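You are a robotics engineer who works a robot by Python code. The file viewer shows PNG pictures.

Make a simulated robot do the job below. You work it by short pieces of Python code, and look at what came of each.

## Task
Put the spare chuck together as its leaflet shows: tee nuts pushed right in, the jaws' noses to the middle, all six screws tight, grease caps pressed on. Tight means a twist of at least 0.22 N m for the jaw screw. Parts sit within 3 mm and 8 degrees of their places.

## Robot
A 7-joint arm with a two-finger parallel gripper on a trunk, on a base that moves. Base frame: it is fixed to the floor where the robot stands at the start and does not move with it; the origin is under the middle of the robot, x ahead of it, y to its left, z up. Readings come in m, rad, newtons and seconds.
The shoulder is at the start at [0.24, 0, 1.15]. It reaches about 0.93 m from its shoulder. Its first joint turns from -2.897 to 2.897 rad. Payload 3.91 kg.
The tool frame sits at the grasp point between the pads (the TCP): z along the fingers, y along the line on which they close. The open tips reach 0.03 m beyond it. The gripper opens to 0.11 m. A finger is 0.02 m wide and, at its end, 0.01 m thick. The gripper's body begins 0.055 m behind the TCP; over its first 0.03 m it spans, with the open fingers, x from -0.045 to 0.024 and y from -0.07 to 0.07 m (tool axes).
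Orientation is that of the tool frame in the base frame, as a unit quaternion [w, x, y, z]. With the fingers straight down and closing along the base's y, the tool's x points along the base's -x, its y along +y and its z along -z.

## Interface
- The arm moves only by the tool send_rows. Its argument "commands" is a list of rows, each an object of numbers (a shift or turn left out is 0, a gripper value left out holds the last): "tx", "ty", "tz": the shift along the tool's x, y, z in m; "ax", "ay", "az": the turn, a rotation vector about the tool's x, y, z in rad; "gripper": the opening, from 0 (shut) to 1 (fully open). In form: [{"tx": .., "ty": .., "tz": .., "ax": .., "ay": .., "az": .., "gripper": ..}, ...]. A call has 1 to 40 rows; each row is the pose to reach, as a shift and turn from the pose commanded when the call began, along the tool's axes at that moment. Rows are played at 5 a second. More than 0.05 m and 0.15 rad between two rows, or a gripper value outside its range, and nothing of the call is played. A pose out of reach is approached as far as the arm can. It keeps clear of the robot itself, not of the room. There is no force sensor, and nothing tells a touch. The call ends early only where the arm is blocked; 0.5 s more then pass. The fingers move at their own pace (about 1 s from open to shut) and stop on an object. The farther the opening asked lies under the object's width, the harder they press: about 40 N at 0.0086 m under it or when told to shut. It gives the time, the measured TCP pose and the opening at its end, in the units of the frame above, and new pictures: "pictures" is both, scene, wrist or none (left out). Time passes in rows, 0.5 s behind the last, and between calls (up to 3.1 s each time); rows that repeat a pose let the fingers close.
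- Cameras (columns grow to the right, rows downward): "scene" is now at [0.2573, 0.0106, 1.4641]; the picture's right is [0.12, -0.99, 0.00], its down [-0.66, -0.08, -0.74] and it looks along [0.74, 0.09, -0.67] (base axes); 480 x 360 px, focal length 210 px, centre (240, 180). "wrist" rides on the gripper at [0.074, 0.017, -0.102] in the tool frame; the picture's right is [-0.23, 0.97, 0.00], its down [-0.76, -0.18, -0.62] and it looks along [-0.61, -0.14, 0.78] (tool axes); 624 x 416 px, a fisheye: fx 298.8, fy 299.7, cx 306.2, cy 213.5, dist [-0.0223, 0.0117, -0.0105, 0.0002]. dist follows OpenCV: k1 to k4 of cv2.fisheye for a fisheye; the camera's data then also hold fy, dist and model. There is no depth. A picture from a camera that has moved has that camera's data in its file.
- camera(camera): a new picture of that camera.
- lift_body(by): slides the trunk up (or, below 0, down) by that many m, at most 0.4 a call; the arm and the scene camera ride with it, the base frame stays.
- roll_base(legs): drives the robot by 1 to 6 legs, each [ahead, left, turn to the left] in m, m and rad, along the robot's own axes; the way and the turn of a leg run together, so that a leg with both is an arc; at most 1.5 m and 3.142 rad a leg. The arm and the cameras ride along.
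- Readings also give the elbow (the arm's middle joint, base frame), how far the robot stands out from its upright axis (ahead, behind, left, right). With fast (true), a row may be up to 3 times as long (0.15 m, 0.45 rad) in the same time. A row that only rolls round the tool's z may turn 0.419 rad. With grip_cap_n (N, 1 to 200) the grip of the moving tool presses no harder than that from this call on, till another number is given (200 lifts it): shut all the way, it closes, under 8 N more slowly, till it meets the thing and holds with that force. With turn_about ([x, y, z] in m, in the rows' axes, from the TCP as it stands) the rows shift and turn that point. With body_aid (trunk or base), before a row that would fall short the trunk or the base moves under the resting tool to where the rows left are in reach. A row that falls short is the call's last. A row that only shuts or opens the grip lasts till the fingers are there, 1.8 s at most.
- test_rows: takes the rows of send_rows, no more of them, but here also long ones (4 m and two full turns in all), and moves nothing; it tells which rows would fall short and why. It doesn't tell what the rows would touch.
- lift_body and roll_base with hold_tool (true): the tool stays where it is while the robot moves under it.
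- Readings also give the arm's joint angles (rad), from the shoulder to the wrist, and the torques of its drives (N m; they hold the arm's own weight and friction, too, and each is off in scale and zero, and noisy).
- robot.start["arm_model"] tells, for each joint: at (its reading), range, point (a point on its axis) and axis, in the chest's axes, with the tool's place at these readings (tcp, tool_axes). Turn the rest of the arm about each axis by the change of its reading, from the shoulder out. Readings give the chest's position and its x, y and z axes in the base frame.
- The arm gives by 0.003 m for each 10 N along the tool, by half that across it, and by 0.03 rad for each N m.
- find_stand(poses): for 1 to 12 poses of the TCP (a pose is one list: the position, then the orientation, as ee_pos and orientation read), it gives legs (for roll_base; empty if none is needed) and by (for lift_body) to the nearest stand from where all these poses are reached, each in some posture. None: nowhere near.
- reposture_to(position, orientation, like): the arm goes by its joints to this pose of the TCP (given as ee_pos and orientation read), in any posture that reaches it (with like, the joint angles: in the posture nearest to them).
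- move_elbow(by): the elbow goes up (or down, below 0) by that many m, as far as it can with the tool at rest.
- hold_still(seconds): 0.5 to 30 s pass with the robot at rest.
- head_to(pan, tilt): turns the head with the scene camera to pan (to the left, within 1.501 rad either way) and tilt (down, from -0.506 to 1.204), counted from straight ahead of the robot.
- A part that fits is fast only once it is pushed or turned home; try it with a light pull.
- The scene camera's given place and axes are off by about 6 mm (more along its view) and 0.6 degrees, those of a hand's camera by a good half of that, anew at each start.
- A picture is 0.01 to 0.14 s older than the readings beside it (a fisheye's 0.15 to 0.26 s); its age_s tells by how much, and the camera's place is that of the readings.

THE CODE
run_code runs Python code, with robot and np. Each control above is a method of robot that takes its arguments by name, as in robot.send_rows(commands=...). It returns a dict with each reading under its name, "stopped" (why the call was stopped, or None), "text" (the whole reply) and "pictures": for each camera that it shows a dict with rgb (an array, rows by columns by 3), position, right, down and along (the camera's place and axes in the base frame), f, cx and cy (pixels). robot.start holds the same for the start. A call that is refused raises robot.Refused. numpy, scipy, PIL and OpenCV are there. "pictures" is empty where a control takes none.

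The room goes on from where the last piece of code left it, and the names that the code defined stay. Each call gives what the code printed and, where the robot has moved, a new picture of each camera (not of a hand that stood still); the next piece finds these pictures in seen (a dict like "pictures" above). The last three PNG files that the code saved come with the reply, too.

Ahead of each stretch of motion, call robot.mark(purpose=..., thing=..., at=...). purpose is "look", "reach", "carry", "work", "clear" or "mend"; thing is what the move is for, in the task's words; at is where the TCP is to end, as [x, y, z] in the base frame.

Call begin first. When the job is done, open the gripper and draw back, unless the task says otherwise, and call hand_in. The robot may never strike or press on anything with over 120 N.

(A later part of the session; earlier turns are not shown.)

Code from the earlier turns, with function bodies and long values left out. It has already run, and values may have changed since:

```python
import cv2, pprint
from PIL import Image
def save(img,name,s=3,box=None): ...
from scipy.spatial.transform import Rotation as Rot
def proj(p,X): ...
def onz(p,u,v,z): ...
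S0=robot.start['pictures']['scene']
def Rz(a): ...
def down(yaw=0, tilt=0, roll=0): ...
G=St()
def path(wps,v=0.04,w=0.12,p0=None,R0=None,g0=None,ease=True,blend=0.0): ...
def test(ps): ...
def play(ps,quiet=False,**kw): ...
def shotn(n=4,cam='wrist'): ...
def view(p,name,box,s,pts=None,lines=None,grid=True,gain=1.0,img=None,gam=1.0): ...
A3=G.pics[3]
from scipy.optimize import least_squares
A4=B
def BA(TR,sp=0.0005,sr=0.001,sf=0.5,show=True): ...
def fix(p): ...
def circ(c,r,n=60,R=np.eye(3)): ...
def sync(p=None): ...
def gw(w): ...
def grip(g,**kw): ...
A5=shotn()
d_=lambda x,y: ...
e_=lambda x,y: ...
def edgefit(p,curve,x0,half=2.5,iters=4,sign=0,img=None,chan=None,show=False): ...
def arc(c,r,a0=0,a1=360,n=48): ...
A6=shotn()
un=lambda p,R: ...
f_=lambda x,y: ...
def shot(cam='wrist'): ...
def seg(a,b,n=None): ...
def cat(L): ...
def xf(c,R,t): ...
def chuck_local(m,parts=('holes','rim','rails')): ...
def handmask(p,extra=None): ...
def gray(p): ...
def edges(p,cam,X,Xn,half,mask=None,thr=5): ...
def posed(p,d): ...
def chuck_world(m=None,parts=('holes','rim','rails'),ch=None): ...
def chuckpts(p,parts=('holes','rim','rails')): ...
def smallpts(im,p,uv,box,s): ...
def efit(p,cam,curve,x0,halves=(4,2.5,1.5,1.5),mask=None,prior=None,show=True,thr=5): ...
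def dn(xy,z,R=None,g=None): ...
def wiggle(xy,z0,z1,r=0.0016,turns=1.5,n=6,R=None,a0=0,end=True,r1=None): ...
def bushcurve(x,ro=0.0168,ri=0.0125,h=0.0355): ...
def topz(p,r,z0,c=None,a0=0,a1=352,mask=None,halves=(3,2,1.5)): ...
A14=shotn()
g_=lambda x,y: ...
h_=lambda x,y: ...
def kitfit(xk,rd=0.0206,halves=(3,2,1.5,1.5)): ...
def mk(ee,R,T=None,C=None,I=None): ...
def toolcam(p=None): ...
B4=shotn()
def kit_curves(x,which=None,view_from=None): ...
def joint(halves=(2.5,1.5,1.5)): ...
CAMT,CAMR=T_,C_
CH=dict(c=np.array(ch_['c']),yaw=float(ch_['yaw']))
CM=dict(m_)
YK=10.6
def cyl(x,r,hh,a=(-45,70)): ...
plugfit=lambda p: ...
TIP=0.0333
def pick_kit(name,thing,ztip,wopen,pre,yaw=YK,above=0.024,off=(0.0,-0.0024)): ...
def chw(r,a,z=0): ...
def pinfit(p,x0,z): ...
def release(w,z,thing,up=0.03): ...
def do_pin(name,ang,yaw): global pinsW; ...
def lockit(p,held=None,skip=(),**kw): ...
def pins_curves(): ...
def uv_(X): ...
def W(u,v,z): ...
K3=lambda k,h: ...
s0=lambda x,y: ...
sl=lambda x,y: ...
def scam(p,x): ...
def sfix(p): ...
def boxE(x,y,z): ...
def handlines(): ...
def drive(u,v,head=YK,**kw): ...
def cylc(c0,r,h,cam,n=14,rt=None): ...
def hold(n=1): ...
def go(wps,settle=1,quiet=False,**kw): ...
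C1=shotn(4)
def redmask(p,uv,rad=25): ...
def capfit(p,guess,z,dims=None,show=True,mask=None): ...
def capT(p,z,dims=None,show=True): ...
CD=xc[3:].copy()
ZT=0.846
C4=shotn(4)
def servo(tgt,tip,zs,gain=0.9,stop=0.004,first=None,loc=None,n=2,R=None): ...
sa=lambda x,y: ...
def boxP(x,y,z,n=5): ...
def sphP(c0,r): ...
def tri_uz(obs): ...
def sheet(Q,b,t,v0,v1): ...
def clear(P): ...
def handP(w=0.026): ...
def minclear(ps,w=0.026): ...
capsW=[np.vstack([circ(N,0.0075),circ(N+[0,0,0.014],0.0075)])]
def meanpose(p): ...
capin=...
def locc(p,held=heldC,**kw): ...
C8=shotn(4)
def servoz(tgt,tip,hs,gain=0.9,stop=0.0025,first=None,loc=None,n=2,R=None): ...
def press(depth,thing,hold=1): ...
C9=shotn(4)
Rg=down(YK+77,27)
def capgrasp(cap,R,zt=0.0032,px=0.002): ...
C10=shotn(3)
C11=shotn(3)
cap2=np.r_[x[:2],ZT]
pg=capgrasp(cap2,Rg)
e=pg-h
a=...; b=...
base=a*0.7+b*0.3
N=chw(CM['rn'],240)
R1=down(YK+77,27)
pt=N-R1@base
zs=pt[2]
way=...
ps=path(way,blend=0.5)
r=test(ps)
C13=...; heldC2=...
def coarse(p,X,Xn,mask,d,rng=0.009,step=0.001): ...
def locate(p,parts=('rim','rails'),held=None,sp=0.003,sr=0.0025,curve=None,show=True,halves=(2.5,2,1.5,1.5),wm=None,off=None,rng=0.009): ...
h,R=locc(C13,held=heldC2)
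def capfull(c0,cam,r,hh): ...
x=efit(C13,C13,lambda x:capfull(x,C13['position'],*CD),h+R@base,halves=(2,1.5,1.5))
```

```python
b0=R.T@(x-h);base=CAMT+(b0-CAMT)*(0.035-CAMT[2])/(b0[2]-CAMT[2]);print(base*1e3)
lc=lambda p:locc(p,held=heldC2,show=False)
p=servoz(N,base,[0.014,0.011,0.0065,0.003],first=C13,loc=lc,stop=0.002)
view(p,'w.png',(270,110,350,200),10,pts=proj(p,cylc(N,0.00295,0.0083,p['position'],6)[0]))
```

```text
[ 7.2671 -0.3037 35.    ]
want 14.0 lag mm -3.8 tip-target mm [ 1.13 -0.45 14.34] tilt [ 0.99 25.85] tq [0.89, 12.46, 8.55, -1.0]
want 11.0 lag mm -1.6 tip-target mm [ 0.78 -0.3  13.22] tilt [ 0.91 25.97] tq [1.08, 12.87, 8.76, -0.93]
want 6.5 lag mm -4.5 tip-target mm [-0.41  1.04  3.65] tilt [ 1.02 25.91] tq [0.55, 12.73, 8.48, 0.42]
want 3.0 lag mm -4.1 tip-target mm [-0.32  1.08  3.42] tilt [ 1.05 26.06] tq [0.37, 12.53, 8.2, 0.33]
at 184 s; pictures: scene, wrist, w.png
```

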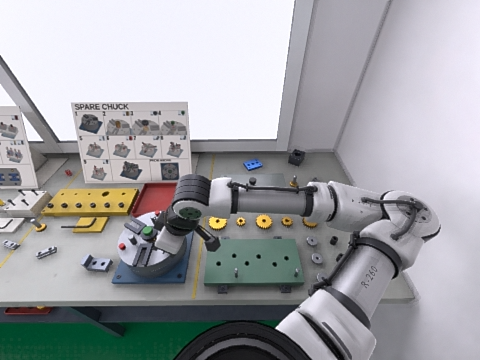

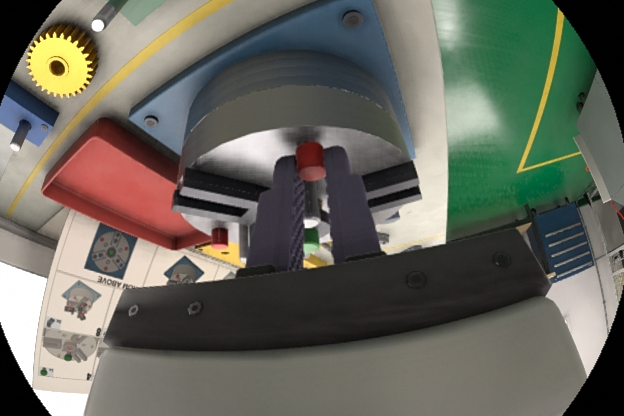

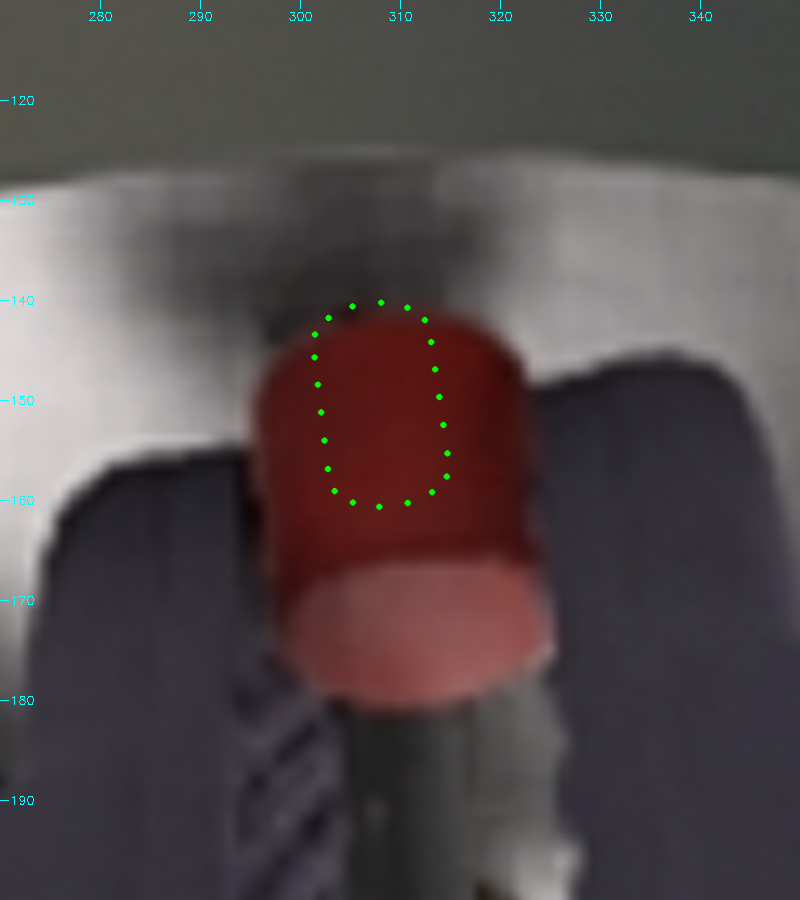

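```python
zc=G.p[2];press(0.0115,'grease cap');p=shotn(4);h,R=locc(p,held=heldC2);print('base-nipple',(h+R@base-N)*1e3,'finger corner over face',(h+R@[0.0093,0,TIP]-N)[2]*1e3)
efit(p,p,lambda x:capfull(N+x,p['position'],*CD),[0,0,0.0005],prior=[0.0004,0.0004,0.005],halves=(3,2,1.5,1.5))
view(p,'w.png',(270,110,350,200),10,pts=proj(p,capfull(N,p['position'],*CD)[0]))
```

```text
t 184.8 hand [ 0.592 -0.014  0.96 ] hand-cmd mm [ 1.3 -0.4  6.8] read-cmd [ 0.6 -1.5  7.7] rot deg [ 0.51 -0.37  0.16] w 0.0122 stop None
  q [0.962, 1.546, -1.468, 2.529, 1.527, -1.182, 0.236] tq [0.28, 11.94, 1.51, 1.4, 1.05, -1.58, 0.02] chest z 1.116
locate: good 90 of 119 med px 0.27 true-cmd mm [ 3.05 -3.28  3.11] true-read [ 1.7 -2.9 -3.7] [ 0.    0.03 -0.02] hand [ 0.5937 -0.0169  0.9562]
base-nipple [ 0.0461  1.0433 -0.8195] finger corner over face -0.25342587488685897
efit n 54 / 54 med px 0.25 x [-0.2   0.05 -0.09]
at 185 s; pictures: scene, wrist, w.png
```

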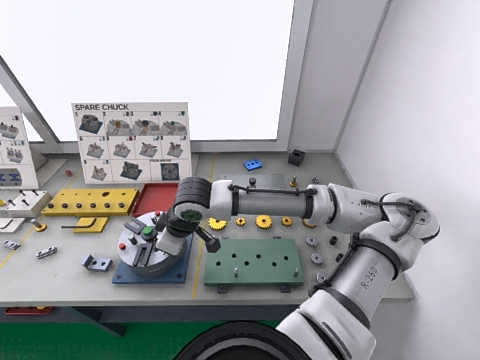

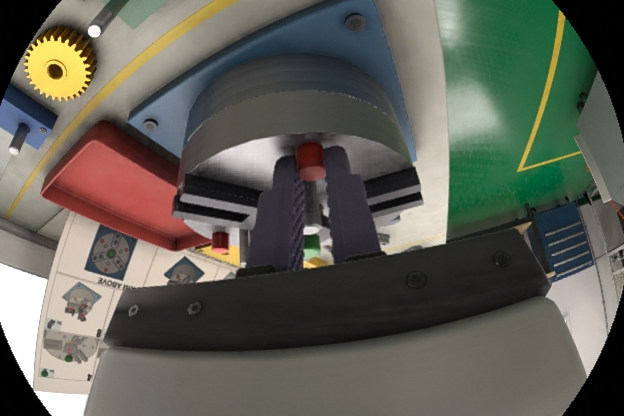

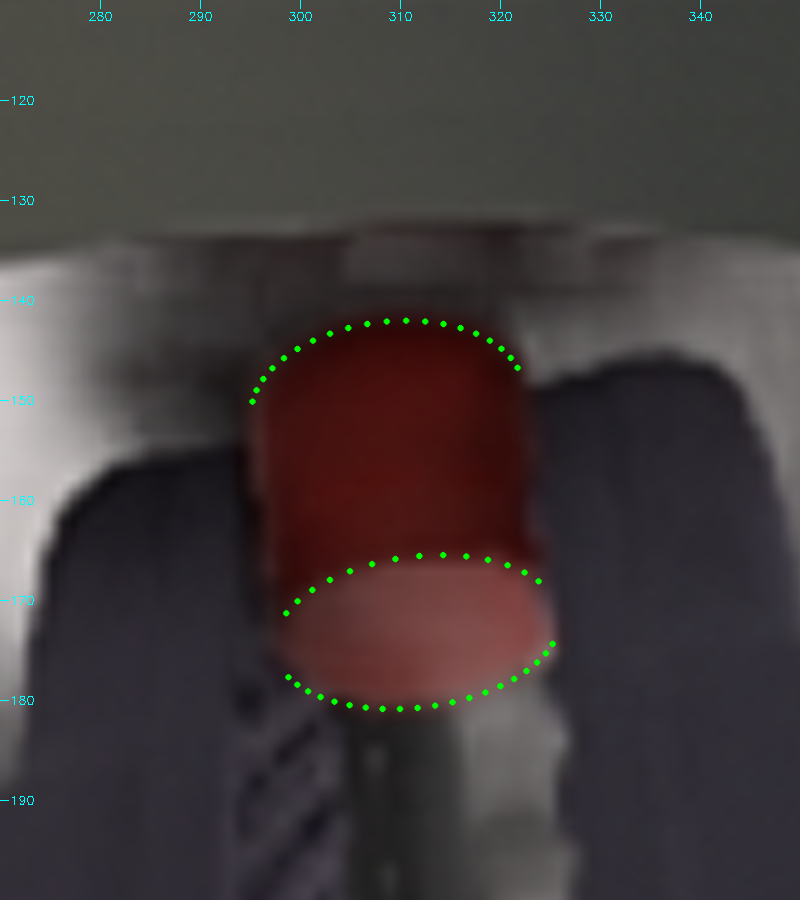

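```python
release(0.020,G.p[2]+0.007,'grease cap')
off=np.array([0.002,-0.002,-0.002]);R2=down(YK+60);top=N+[0,0,0.0135];pt=top-R2@[-0.001,0,TIP]-off
robot.mark(purpose='work',thing='grease cap',at=pt.tolist())
go([(G.p+[0,0,0.02],None,None,0.012),(pt+[0,0,0.012],R2,gw(0.003),0.02),(pt+[0,0,0.006],R2,None,0.006)],blend=0.4)
p=shotn(3);h,R=locc(p,held=None);e=top-(h+R@[-0.001,0,TIP]);print(e*1e3)
xy=G.p[:2]+e[:2];z=G.p[2]+e[2]
play([dn(xy,z+0.002),dn(xy,z-0.004),dn(xy,z-0.010),dn(xy,z-0.010)])
p=shotn(3);h,R=locc(p,held=None);print('tips over face',(h+R@[-0.001,0,TIP]-N)*1e3)
capsW.append(np.vstack([circ(N,0.0075),circ(N+[0,0,0.014],0.0075)]))
view(A4,'w.png',(370,40,460,120),12);view(C1,'w2.png',(100,225,170,285),14)
```

```text
t 188.6 hand [ 0.5923 -0.0072  0.9761] hand-cmd mm [ 0.1  0.  -1.4] read-cmd [-0.2  0.8 -0.6] rot deg [ 0.18  0.21 -0.04] w 0.004 stop None
  q [0.642, 1.819, -1.47, 2.323, 1.824, -1.471, 0.632] tq [0.43, 13.54, 9.07, -2.49, -0.22, 0.06, 0.04] chest z 1.1163
locate: good 123 of 134 med px 0.2 true-cmd mm [ 1.38 -3.85 -1.88] true-read [ 1.3 -3.9 -0.5] [ 0.01  0.02 -0.03] hand [ 0.5936 -0.011   0.9756]
[ 0.7471  1.7367 -6.1222]
t 189.5 hand [ 0.5932 -0.0062  0.9716] hand-cmd mm [ 0.3 -0.7 10.3] read-cmd [-0.2 -0.9 10.3] rot deg [ 0.02 -0.3  -0.04] w 0.004 stop None
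  q [0.63, 1.81, -1.489, 2.32, 1.799, -1.468, 0.637] tq [-0.6, 9.77, 0.41, 0.01, -0.23, 0.56, 0.06] chest z 1.1169
locate: good 102 of 129 med px 0.21 true-cmd mm [ 0.93 -3.51  8.38] true-read [ 0.7 -2.8 -1.9] [ 0.05  0.1  -0.1 ] hand [ 0.5939 -0.009   0.9697]
tips over face [-0.207   0.2621 13.7562]
at 190 s; pictures: scene, wrist, w.png, w2.png
```

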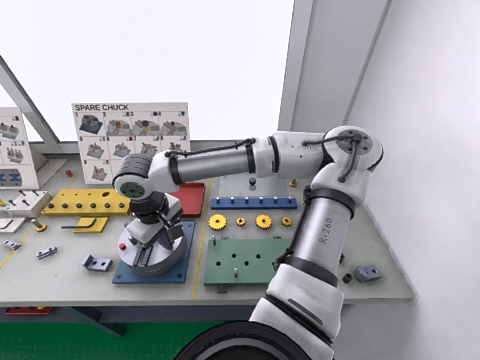

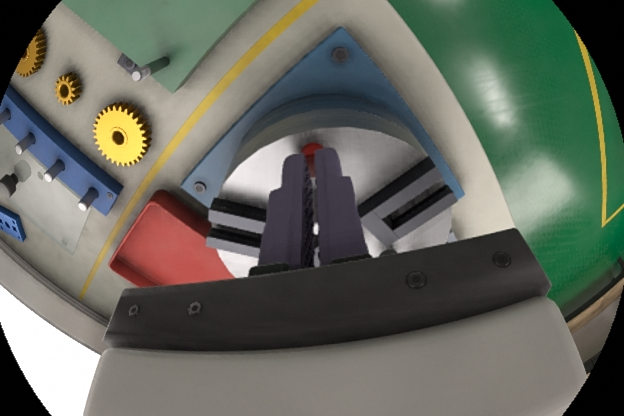

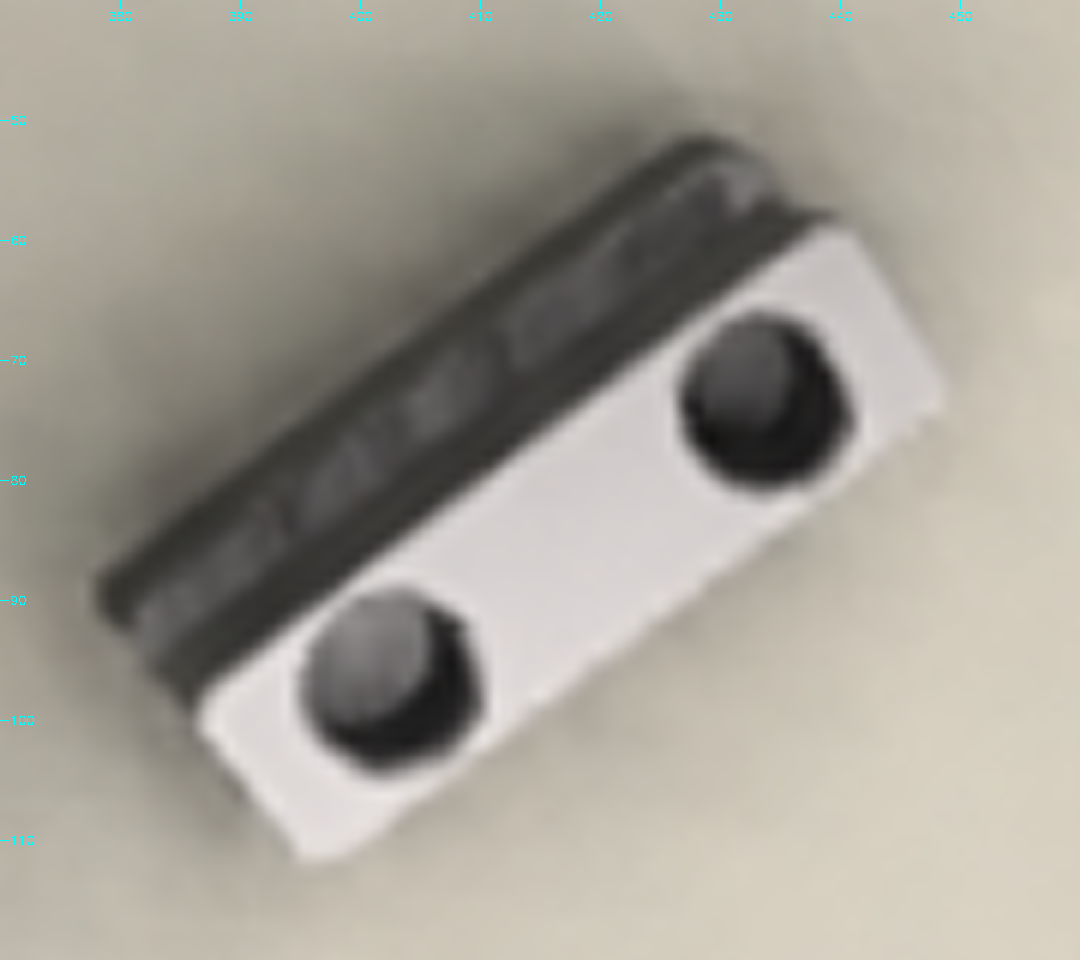

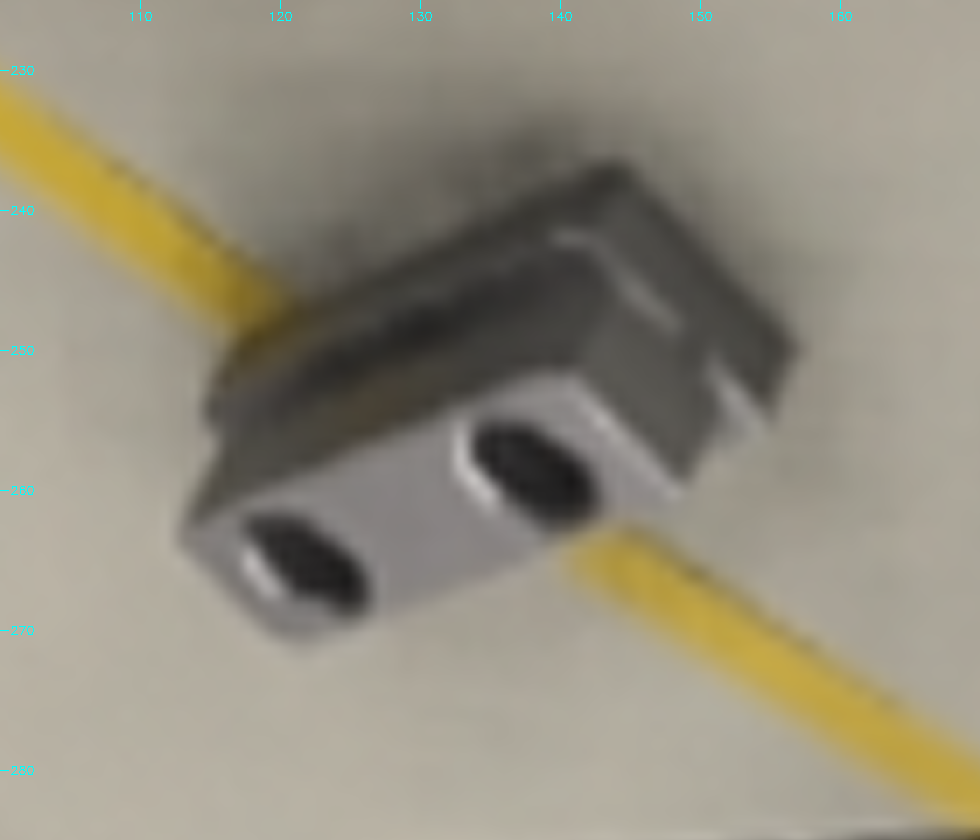

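```python
i1=view(A4,None,(40,235,110,305),10,gam=.55);i2=view(A3,None,(60,180,130,250),10,gam=.55)
i3=view(C13,None,(170,140,240,210),10,gam=.55);i4=view(seen['wrist'],None,(400,140,470,210),10,gam=.55)
Image.fromarray(np.vstack([np.hstack([i1,i2]),np.hstack([i3,i4])])).save('w.png')
def railend(x,a): 
    Rr=Rz(CH['yaw']+a);h=CM['h'];return xf(cat([seg([x[0],CM['sw'],h],[x[0],CM['hw'],h],8),seg([x[0],-CM['hw'],h],[x[0],-CM['sw'],h],8)]),Rr,CH['c'])
for q,a in((A6,60),(A6,300),(A5,300),(C8,60),(A14,60),(B4,60)):
    efit(q,q,lambda x:railend(x,a),[0.088],halves=(4,3,2))
```

```text
efit n 16 / 16 med px 0.21 x [85.61]
efit n 10 / 16 med px 0.16 x [85.78]
efit n 16 / 16 med px 0.25 x [85.74]
efit n 2 / 16 med px 0.35 x [87.05]
efit n 15 / 16 med px 0.21 x [85.67]
efit n 11 / 16 med px 0.25 x [85.76]
at 190 s; pictures: w.png
```

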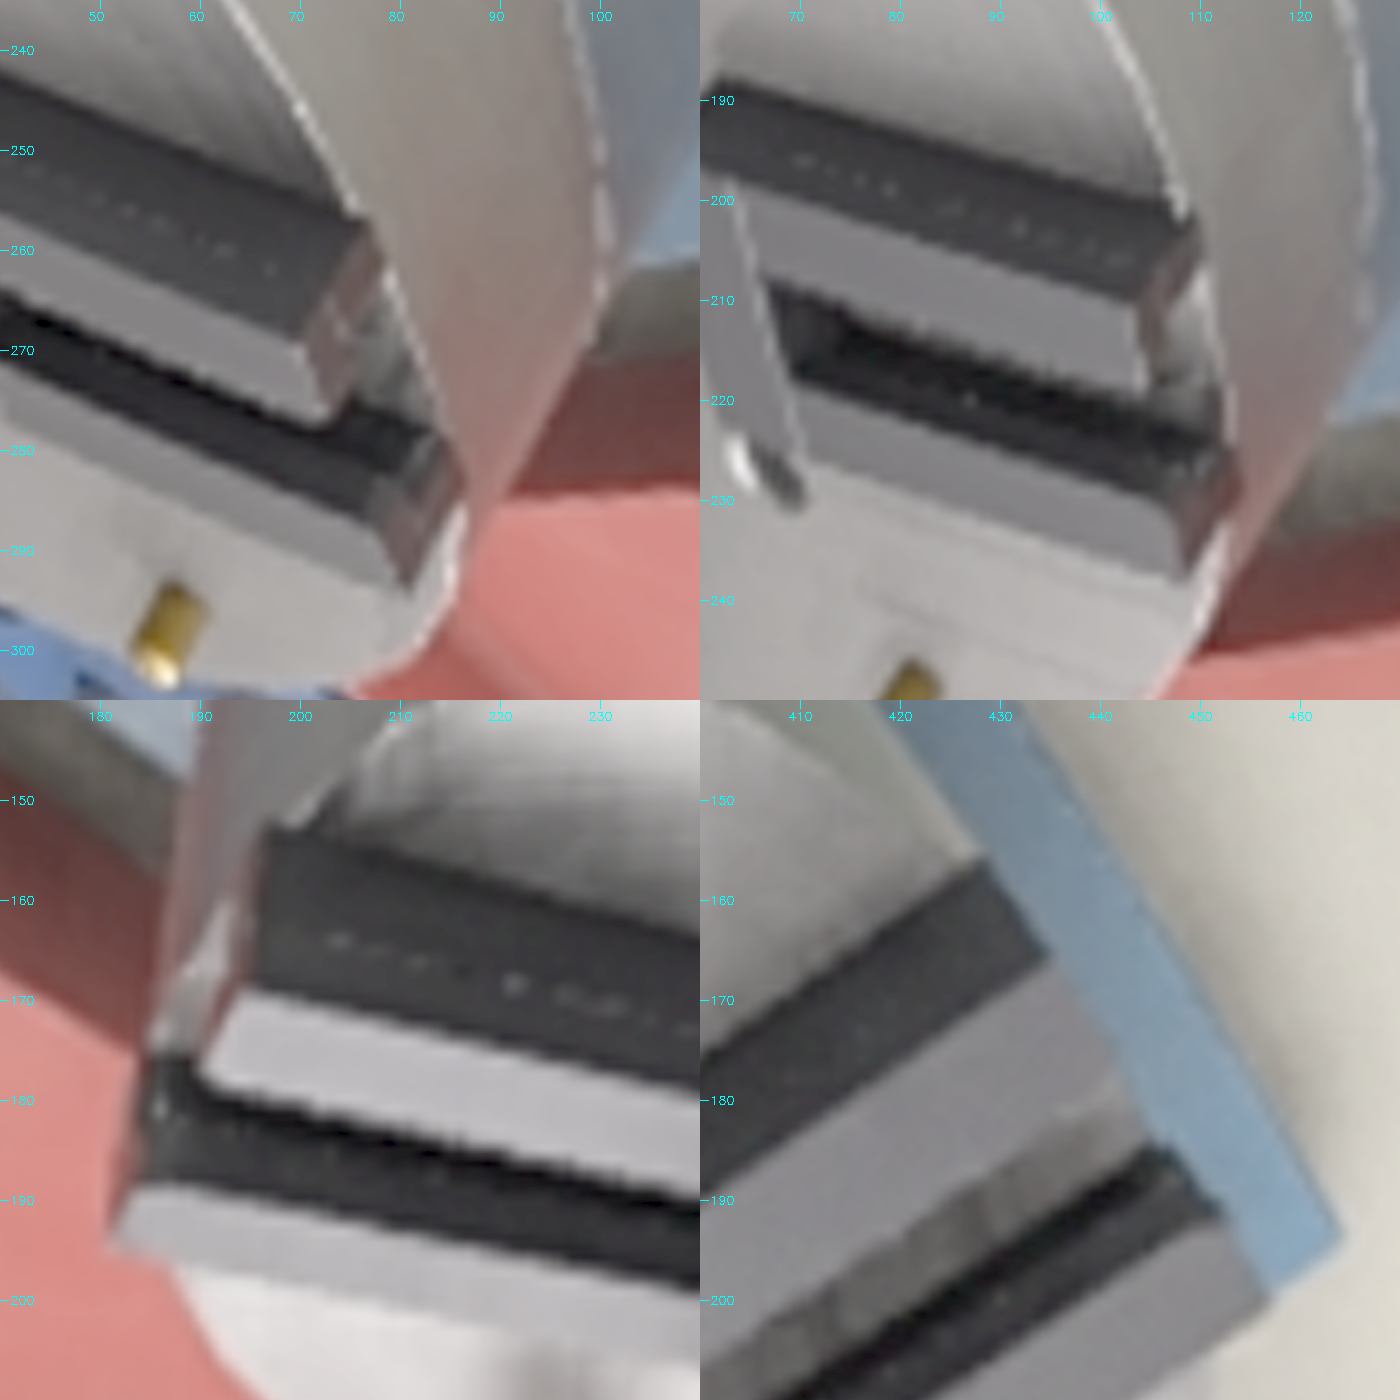

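```python
CM['ro']=0.0857
view(C9,'w.png',(10,160,110,280),10,gam=.8)
view(S0,'s.png',(325,150,400,215),14)
for nme,(p,u,v) in dict(a=(S0,357.8,178.3),b=(S0,362.3,182.2)).items(): print(nme,uv_(onz(p,u,v,ZT+0.015)))
print('stem',uv_(onz(S0,341,182,ZT)),'block',uv_(onz(S0,380,193,ZT+.03)),'block2',uv_(onz(S0,337,155,ZT+.035)))
```

```text
a [ 0.8986 -0.5863  0.861 ]
b [ 0.8731 -0.5931  0.861 ]
stem [ 0.8965 -0.5161  0.846 ] block [ 0.7923 -0.6165  0.876 ] block2 [ 1.0472 -0.5507  0.881 ]
at 190 s; pictures: w.png, s.png
```

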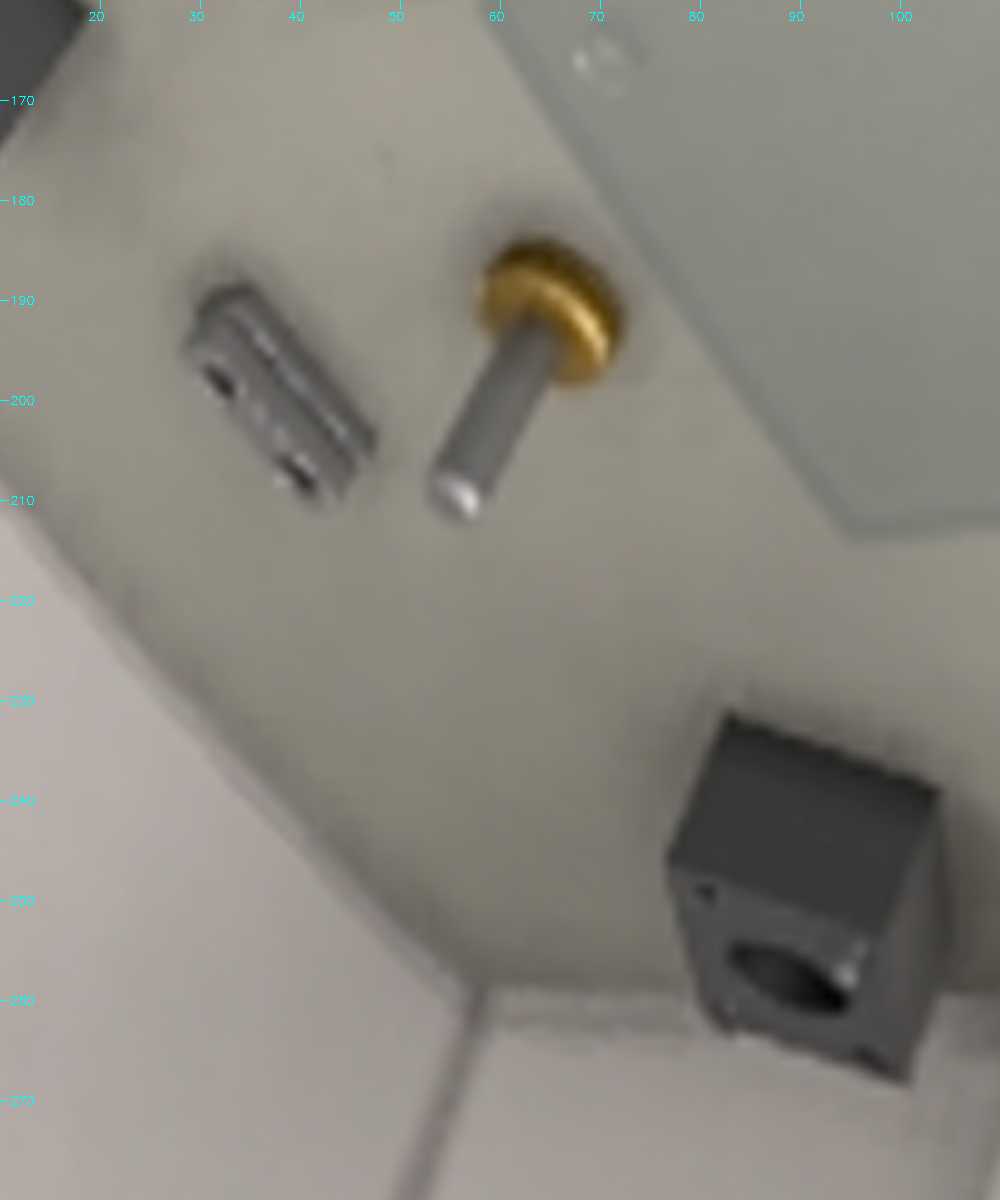

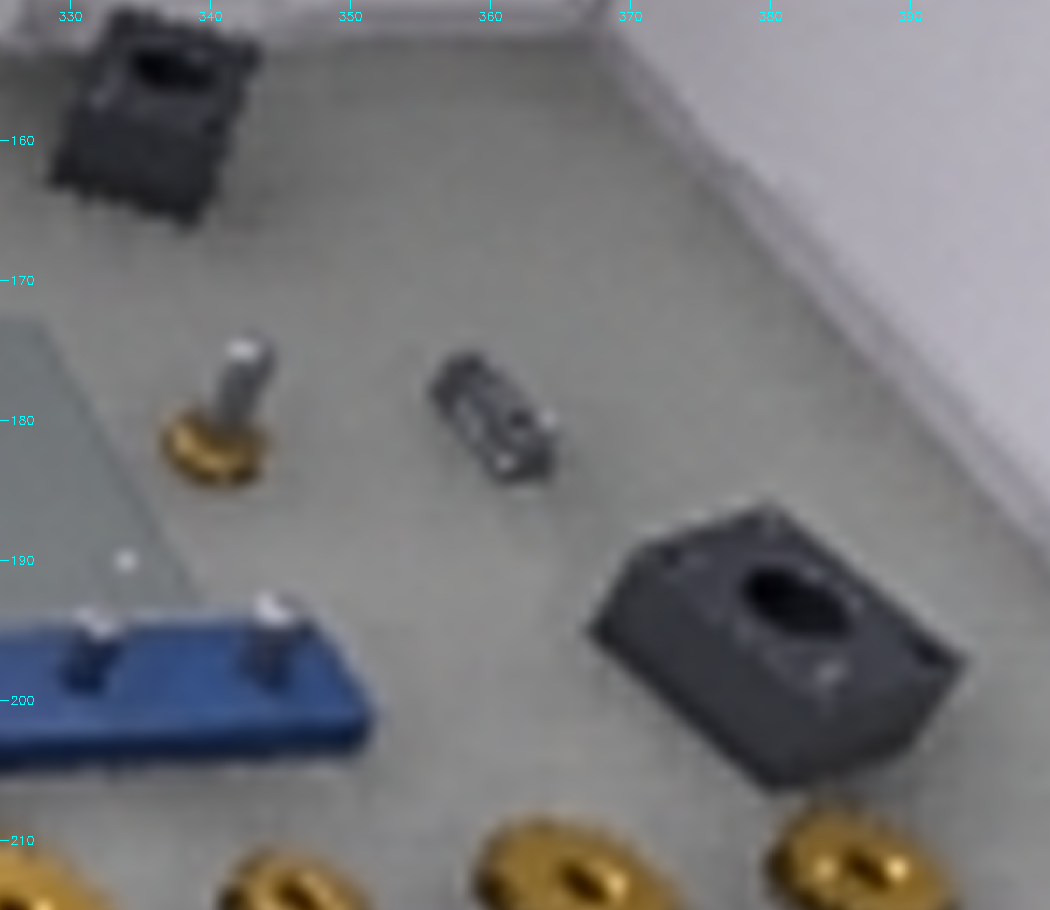

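```python
ha,hb=onz(C9,32,198.2,0.861),onz(C9,39.7,207.5,0.861);print(uv_(ha),uv_(hb),np.linalg.norm(ha-hb))
tc=(ha+hb)/2;ty=np.degrees(np.arctan2(*(hb-ha)[[1,0]]));print(ty-YK)
Rg=down(ty);pg=tc+Rz(ty)@[0.014,0,0];pg[2]=0.93
robot.mark(purpose='reach',thing='tee nut',at=[*pg[:2],0.886])
way=[((*G.p[:2],1.0),None,None,0.02),(W(0.70,-0.32,1.02),down(YK+30),gw(0.03)),((*pg[:2],0.975),Rg,gw(0.034)),(pg,Rg,gw(0.034),0.02)]
ps=path(way,blend=0.6);r=test(ps+[(np.r_[pg[:2],0.885],Rg,None)])
if 'every row' in r['text']:
    play(ps+[ps[-1]]);print(G.last['elbow'],uv_(G.last['elbow']))
    T1=shotn(5);meanpose(T1);view(T1,'w.png',(260,70,370,190),9)
```

```text
[ 0.8816 -0.5976  0.861 ] [ 0.9072 -0.5967  0.861 ] 0.02559213626150225
2.0639698124327825
every row is in reach
t 194.1 hand [ 1.0035 -0.4208  0.9319] hand-cmd mm [ 0.9 -1.4  1.9] read-cmd [ 1.8 -1.3  2.7] rot deg [-0.18 -0.05 -0.09] w 0.0343 stop None
  q [0.834, 1.641, -1.653, 0.782, 1.677, -1.562, -0.096] tq [0.75, 26.51, 7.91, -0.93, -0.22, -0.06, 0.05] chest z 1.1141
[0.6426, -0.4287, 1.1392] [ 0.5528 -0.5396  1.1392]
at 194 s; pictures: scene, wrist, w.png
```

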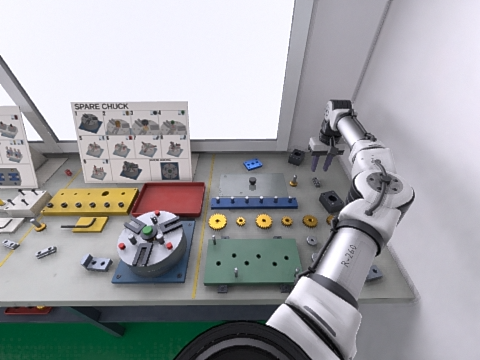

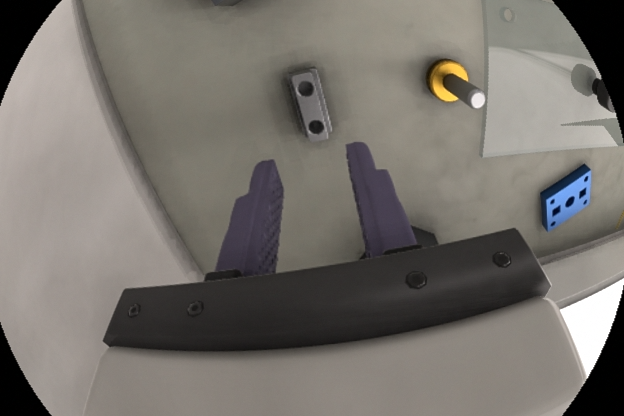

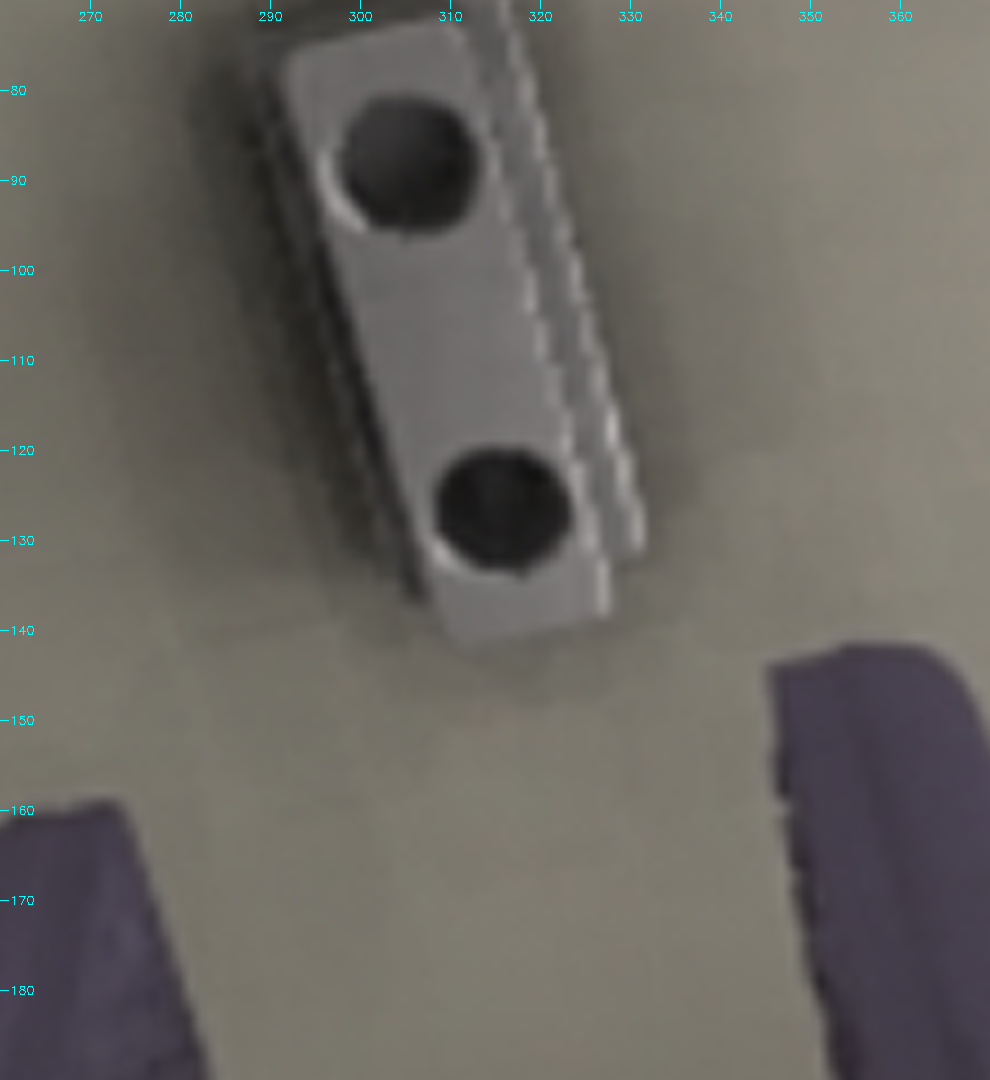

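```python
import inspect, time
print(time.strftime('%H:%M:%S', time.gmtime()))
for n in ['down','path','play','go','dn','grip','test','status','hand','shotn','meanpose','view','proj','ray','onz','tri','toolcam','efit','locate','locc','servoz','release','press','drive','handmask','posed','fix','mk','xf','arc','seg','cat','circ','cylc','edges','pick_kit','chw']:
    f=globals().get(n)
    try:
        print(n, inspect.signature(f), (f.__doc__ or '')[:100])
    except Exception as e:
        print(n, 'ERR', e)
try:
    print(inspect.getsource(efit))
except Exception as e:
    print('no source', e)
print(G.p, G.g)
view(T1,'t1.png')
```

```text
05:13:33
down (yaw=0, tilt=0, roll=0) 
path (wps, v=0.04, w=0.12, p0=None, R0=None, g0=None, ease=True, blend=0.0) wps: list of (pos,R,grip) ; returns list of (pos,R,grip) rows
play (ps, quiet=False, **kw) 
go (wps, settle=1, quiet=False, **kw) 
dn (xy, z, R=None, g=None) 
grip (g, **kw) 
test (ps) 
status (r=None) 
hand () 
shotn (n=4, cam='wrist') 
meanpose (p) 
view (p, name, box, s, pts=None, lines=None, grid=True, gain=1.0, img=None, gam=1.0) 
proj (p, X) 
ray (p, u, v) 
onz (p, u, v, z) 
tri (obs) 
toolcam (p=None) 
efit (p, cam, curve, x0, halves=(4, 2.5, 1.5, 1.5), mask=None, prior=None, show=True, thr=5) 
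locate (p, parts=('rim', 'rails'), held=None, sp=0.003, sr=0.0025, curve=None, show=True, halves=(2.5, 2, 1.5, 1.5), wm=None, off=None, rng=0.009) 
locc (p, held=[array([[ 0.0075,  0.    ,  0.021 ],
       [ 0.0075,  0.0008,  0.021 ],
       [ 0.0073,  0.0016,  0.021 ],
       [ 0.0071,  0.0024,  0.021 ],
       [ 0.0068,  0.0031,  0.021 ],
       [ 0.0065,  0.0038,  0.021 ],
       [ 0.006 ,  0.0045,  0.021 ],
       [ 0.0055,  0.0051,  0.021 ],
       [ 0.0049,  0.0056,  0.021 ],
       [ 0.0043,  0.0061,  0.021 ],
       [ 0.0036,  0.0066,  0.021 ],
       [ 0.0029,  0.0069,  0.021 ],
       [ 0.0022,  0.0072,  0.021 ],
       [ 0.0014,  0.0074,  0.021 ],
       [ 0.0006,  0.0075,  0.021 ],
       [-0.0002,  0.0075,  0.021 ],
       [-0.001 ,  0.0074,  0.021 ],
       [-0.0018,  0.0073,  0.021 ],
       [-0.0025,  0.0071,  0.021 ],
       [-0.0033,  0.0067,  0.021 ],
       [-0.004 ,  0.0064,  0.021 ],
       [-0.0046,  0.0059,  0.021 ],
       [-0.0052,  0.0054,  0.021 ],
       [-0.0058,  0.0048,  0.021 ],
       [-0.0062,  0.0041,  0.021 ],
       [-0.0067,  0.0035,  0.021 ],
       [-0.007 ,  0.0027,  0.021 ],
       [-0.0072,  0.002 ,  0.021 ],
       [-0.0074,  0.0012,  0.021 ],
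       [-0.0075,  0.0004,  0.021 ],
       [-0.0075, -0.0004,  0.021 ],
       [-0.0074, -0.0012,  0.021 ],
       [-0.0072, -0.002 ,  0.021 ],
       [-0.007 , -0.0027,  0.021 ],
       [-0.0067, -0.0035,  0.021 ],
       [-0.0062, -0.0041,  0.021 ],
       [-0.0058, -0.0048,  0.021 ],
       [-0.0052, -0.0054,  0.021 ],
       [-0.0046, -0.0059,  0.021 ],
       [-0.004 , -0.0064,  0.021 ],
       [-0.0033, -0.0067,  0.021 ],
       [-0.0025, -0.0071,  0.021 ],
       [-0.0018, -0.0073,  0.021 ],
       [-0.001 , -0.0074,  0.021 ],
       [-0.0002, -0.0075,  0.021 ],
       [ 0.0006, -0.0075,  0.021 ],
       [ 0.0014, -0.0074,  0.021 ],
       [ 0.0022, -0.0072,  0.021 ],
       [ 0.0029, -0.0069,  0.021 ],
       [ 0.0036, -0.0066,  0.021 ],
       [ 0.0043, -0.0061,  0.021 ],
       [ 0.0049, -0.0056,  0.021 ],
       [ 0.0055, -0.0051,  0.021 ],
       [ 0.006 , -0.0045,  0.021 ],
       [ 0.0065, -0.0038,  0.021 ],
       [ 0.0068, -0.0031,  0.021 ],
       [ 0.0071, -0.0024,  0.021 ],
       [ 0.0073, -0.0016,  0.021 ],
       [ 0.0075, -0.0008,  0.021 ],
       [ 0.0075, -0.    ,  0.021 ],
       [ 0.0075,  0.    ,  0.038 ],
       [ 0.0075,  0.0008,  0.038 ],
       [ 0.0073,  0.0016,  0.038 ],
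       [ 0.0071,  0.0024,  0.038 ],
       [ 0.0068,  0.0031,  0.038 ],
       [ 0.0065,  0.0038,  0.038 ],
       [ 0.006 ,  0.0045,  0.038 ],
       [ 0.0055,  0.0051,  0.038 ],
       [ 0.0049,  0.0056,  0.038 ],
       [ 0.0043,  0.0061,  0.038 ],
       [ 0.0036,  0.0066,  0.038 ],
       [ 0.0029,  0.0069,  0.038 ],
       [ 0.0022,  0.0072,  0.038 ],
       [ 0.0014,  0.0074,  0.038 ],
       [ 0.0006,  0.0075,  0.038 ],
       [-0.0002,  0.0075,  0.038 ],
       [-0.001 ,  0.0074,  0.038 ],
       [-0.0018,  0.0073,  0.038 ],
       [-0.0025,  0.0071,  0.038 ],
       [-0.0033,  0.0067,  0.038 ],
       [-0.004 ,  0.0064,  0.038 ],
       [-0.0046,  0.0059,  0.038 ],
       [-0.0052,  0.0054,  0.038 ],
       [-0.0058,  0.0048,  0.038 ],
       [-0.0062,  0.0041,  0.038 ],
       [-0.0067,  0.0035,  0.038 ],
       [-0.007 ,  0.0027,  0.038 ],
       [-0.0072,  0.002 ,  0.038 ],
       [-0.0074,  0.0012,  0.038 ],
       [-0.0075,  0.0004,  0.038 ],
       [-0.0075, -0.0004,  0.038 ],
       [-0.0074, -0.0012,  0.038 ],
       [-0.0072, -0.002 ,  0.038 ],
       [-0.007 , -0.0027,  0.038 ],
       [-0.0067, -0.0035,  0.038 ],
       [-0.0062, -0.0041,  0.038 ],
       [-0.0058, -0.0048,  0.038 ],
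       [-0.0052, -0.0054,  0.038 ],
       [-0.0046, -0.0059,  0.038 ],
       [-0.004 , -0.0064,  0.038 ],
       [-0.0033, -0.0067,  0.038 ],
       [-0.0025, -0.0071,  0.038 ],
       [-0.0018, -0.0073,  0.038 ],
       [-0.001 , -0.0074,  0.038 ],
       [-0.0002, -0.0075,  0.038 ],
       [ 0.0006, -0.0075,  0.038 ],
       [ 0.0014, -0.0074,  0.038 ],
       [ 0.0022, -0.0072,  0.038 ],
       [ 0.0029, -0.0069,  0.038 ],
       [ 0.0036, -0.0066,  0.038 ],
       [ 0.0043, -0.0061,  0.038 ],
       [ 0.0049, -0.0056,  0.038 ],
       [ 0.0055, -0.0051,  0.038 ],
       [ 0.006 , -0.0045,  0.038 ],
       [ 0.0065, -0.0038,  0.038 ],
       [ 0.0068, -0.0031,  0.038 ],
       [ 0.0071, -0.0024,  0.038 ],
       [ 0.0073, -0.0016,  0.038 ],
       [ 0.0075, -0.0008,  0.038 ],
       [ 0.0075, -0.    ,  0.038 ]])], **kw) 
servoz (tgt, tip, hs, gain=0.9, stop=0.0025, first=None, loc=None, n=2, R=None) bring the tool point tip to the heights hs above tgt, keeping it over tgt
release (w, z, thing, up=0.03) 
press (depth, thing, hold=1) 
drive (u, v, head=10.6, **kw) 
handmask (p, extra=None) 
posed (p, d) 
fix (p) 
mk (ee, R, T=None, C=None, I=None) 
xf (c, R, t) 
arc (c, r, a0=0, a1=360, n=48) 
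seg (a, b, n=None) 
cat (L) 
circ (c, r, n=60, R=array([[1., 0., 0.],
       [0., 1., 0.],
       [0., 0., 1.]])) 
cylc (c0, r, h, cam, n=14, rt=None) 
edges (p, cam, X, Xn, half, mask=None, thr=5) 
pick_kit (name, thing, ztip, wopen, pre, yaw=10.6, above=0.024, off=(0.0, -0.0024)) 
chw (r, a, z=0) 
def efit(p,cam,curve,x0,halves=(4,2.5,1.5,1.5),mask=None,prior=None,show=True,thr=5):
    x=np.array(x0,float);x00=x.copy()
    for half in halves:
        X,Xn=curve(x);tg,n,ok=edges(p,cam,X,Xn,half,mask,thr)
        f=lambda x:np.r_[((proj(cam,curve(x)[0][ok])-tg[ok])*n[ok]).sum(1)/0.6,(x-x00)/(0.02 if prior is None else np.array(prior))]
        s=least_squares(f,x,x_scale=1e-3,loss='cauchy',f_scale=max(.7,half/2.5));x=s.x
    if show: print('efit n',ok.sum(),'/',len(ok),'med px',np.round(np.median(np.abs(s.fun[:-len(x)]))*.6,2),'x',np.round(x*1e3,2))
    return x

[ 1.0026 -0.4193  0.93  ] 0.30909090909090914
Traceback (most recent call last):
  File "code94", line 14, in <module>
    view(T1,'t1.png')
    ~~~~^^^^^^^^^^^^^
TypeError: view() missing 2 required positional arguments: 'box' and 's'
at 194 s; pictures: none, as the robot has not moved
```

```python
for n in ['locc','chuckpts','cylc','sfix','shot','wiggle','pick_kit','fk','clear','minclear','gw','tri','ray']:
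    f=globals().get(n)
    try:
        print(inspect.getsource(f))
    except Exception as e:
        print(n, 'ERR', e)
print(CM, CH, CAMT, CAMR)
view(T1,'t1.png',(230,40,400,200),6)
save(T1,'t1full.png') if 'save' in globals() else None
```

```text
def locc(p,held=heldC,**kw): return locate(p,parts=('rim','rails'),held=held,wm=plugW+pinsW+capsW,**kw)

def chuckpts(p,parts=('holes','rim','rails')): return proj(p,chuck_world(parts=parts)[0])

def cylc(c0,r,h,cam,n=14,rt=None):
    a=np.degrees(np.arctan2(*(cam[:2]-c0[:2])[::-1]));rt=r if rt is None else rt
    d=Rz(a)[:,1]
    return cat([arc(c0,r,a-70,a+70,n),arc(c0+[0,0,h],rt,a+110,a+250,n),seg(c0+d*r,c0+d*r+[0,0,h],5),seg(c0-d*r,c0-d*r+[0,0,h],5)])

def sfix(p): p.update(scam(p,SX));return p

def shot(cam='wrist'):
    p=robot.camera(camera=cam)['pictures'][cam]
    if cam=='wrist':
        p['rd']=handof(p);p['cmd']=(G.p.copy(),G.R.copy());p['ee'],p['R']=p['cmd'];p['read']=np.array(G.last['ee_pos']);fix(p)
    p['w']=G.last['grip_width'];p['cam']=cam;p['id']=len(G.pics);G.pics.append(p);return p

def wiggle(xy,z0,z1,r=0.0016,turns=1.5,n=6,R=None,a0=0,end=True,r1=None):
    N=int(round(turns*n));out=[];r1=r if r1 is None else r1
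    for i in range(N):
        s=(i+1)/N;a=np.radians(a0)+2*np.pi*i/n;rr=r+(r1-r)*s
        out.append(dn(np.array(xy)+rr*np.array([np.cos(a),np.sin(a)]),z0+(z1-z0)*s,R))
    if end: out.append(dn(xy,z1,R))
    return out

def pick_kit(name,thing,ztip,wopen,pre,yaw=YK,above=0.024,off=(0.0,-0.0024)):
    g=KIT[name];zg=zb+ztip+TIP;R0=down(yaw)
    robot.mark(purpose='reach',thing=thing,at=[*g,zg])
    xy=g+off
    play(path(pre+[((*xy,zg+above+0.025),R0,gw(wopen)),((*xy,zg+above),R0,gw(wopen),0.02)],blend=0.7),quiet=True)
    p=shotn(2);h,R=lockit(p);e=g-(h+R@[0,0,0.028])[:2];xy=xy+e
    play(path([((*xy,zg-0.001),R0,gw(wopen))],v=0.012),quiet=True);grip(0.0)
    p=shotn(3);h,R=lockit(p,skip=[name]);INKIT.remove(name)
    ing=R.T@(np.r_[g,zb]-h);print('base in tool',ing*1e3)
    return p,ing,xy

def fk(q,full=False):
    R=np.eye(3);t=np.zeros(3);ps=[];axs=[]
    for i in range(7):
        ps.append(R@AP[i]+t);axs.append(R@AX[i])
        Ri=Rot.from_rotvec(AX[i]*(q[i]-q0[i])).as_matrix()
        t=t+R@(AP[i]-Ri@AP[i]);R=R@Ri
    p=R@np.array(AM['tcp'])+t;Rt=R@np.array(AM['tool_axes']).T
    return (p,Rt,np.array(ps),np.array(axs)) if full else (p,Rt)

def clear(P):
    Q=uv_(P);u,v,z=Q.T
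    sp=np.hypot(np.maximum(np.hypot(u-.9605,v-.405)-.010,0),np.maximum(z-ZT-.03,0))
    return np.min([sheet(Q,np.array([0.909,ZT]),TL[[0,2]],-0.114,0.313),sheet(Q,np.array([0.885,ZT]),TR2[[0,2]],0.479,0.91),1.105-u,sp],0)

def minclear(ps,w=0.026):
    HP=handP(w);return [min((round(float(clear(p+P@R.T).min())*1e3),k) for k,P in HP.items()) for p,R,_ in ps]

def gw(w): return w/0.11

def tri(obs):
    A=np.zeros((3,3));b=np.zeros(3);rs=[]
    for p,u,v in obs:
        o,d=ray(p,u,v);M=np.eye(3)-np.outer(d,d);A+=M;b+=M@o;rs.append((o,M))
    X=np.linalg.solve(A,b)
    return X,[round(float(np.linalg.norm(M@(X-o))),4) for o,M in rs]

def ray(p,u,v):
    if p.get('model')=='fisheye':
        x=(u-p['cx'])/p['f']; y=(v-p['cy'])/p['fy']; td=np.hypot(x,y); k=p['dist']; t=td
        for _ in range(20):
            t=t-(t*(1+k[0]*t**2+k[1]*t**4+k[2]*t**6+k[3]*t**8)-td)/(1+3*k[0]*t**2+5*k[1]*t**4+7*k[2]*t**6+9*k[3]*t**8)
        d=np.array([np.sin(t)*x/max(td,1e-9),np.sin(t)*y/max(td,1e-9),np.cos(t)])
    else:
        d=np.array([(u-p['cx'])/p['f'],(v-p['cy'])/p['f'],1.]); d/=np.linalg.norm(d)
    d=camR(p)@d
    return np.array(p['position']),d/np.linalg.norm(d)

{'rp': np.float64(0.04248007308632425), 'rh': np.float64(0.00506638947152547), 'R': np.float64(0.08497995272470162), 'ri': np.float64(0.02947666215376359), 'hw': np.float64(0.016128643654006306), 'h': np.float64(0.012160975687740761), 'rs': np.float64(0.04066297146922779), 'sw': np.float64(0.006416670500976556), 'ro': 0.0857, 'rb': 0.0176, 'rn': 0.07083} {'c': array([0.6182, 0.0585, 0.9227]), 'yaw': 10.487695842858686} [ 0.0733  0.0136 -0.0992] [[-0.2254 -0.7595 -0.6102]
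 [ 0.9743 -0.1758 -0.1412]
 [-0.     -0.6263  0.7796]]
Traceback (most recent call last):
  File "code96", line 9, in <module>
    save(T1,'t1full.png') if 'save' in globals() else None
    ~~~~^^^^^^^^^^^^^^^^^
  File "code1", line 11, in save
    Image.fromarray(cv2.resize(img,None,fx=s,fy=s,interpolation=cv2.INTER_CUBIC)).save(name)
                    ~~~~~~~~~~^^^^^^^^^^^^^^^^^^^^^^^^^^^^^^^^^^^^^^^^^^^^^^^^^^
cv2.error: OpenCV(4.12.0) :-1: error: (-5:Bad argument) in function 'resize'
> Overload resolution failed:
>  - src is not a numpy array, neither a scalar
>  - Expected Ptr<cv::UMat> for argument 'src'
at 194 s; pictures: t1.png
```

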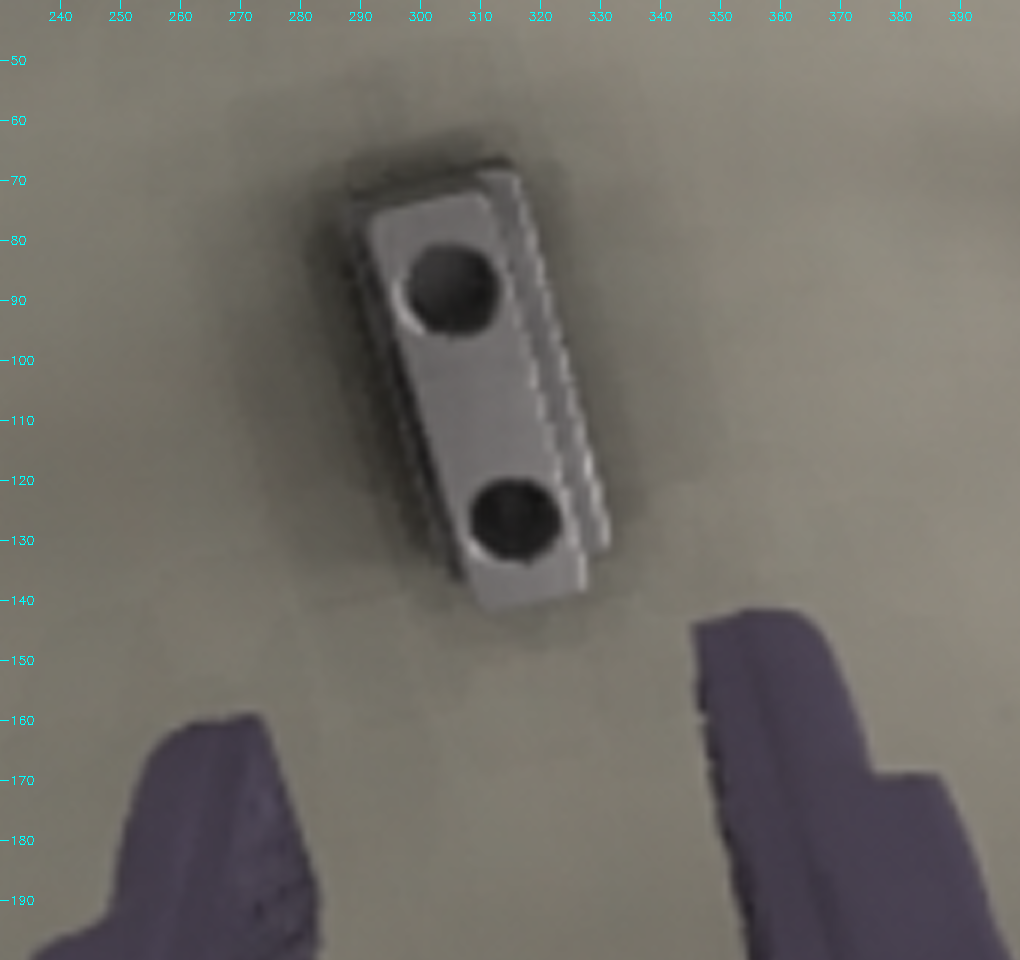

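```python
view(T1,'t1full.png',(0,0,624,416),2)
S=sfix(shot('scene'));view(S,'sc.png',(0,0,480,360),2.5)
print(G.last['text'])
```

```text
time: 194.1
ee_pos: [1.0044, -0.4206, 0.9327]
orientation: [-0.001, -0.11, 0.994, -0.001]
grip_width: 0.0343
joint angles: [0.834, 1.641, -1.653, 0.782, 1.677, -1.562, -0.096]
joint torques: [0.75, 26.51, 7.91, -0.93, -0.22, -0.06, 0.05]
elbow: [0.6426, -0.4287, 1.1392]
joints allow a turn about the tool's z of: [3.142, -2.793]
trunk travel left (down, up): [-0.633, 0.049]
robot x, y, heading: [0.0981, -0.2791, 0.178]
stands out: [0.911, 0.34, 0.34, 0.355]
chest position: [0.237, -0.2572, 1.1141]
chest axes: [[0.9838, 0.179, 0.0], [-0.179, 0.9838, 0.0], [0.0, 0.0, 1.0]]
head pan, tilt: [0.0, 0.757]
at 194 s; pictures: t1full.png, sc.png
```

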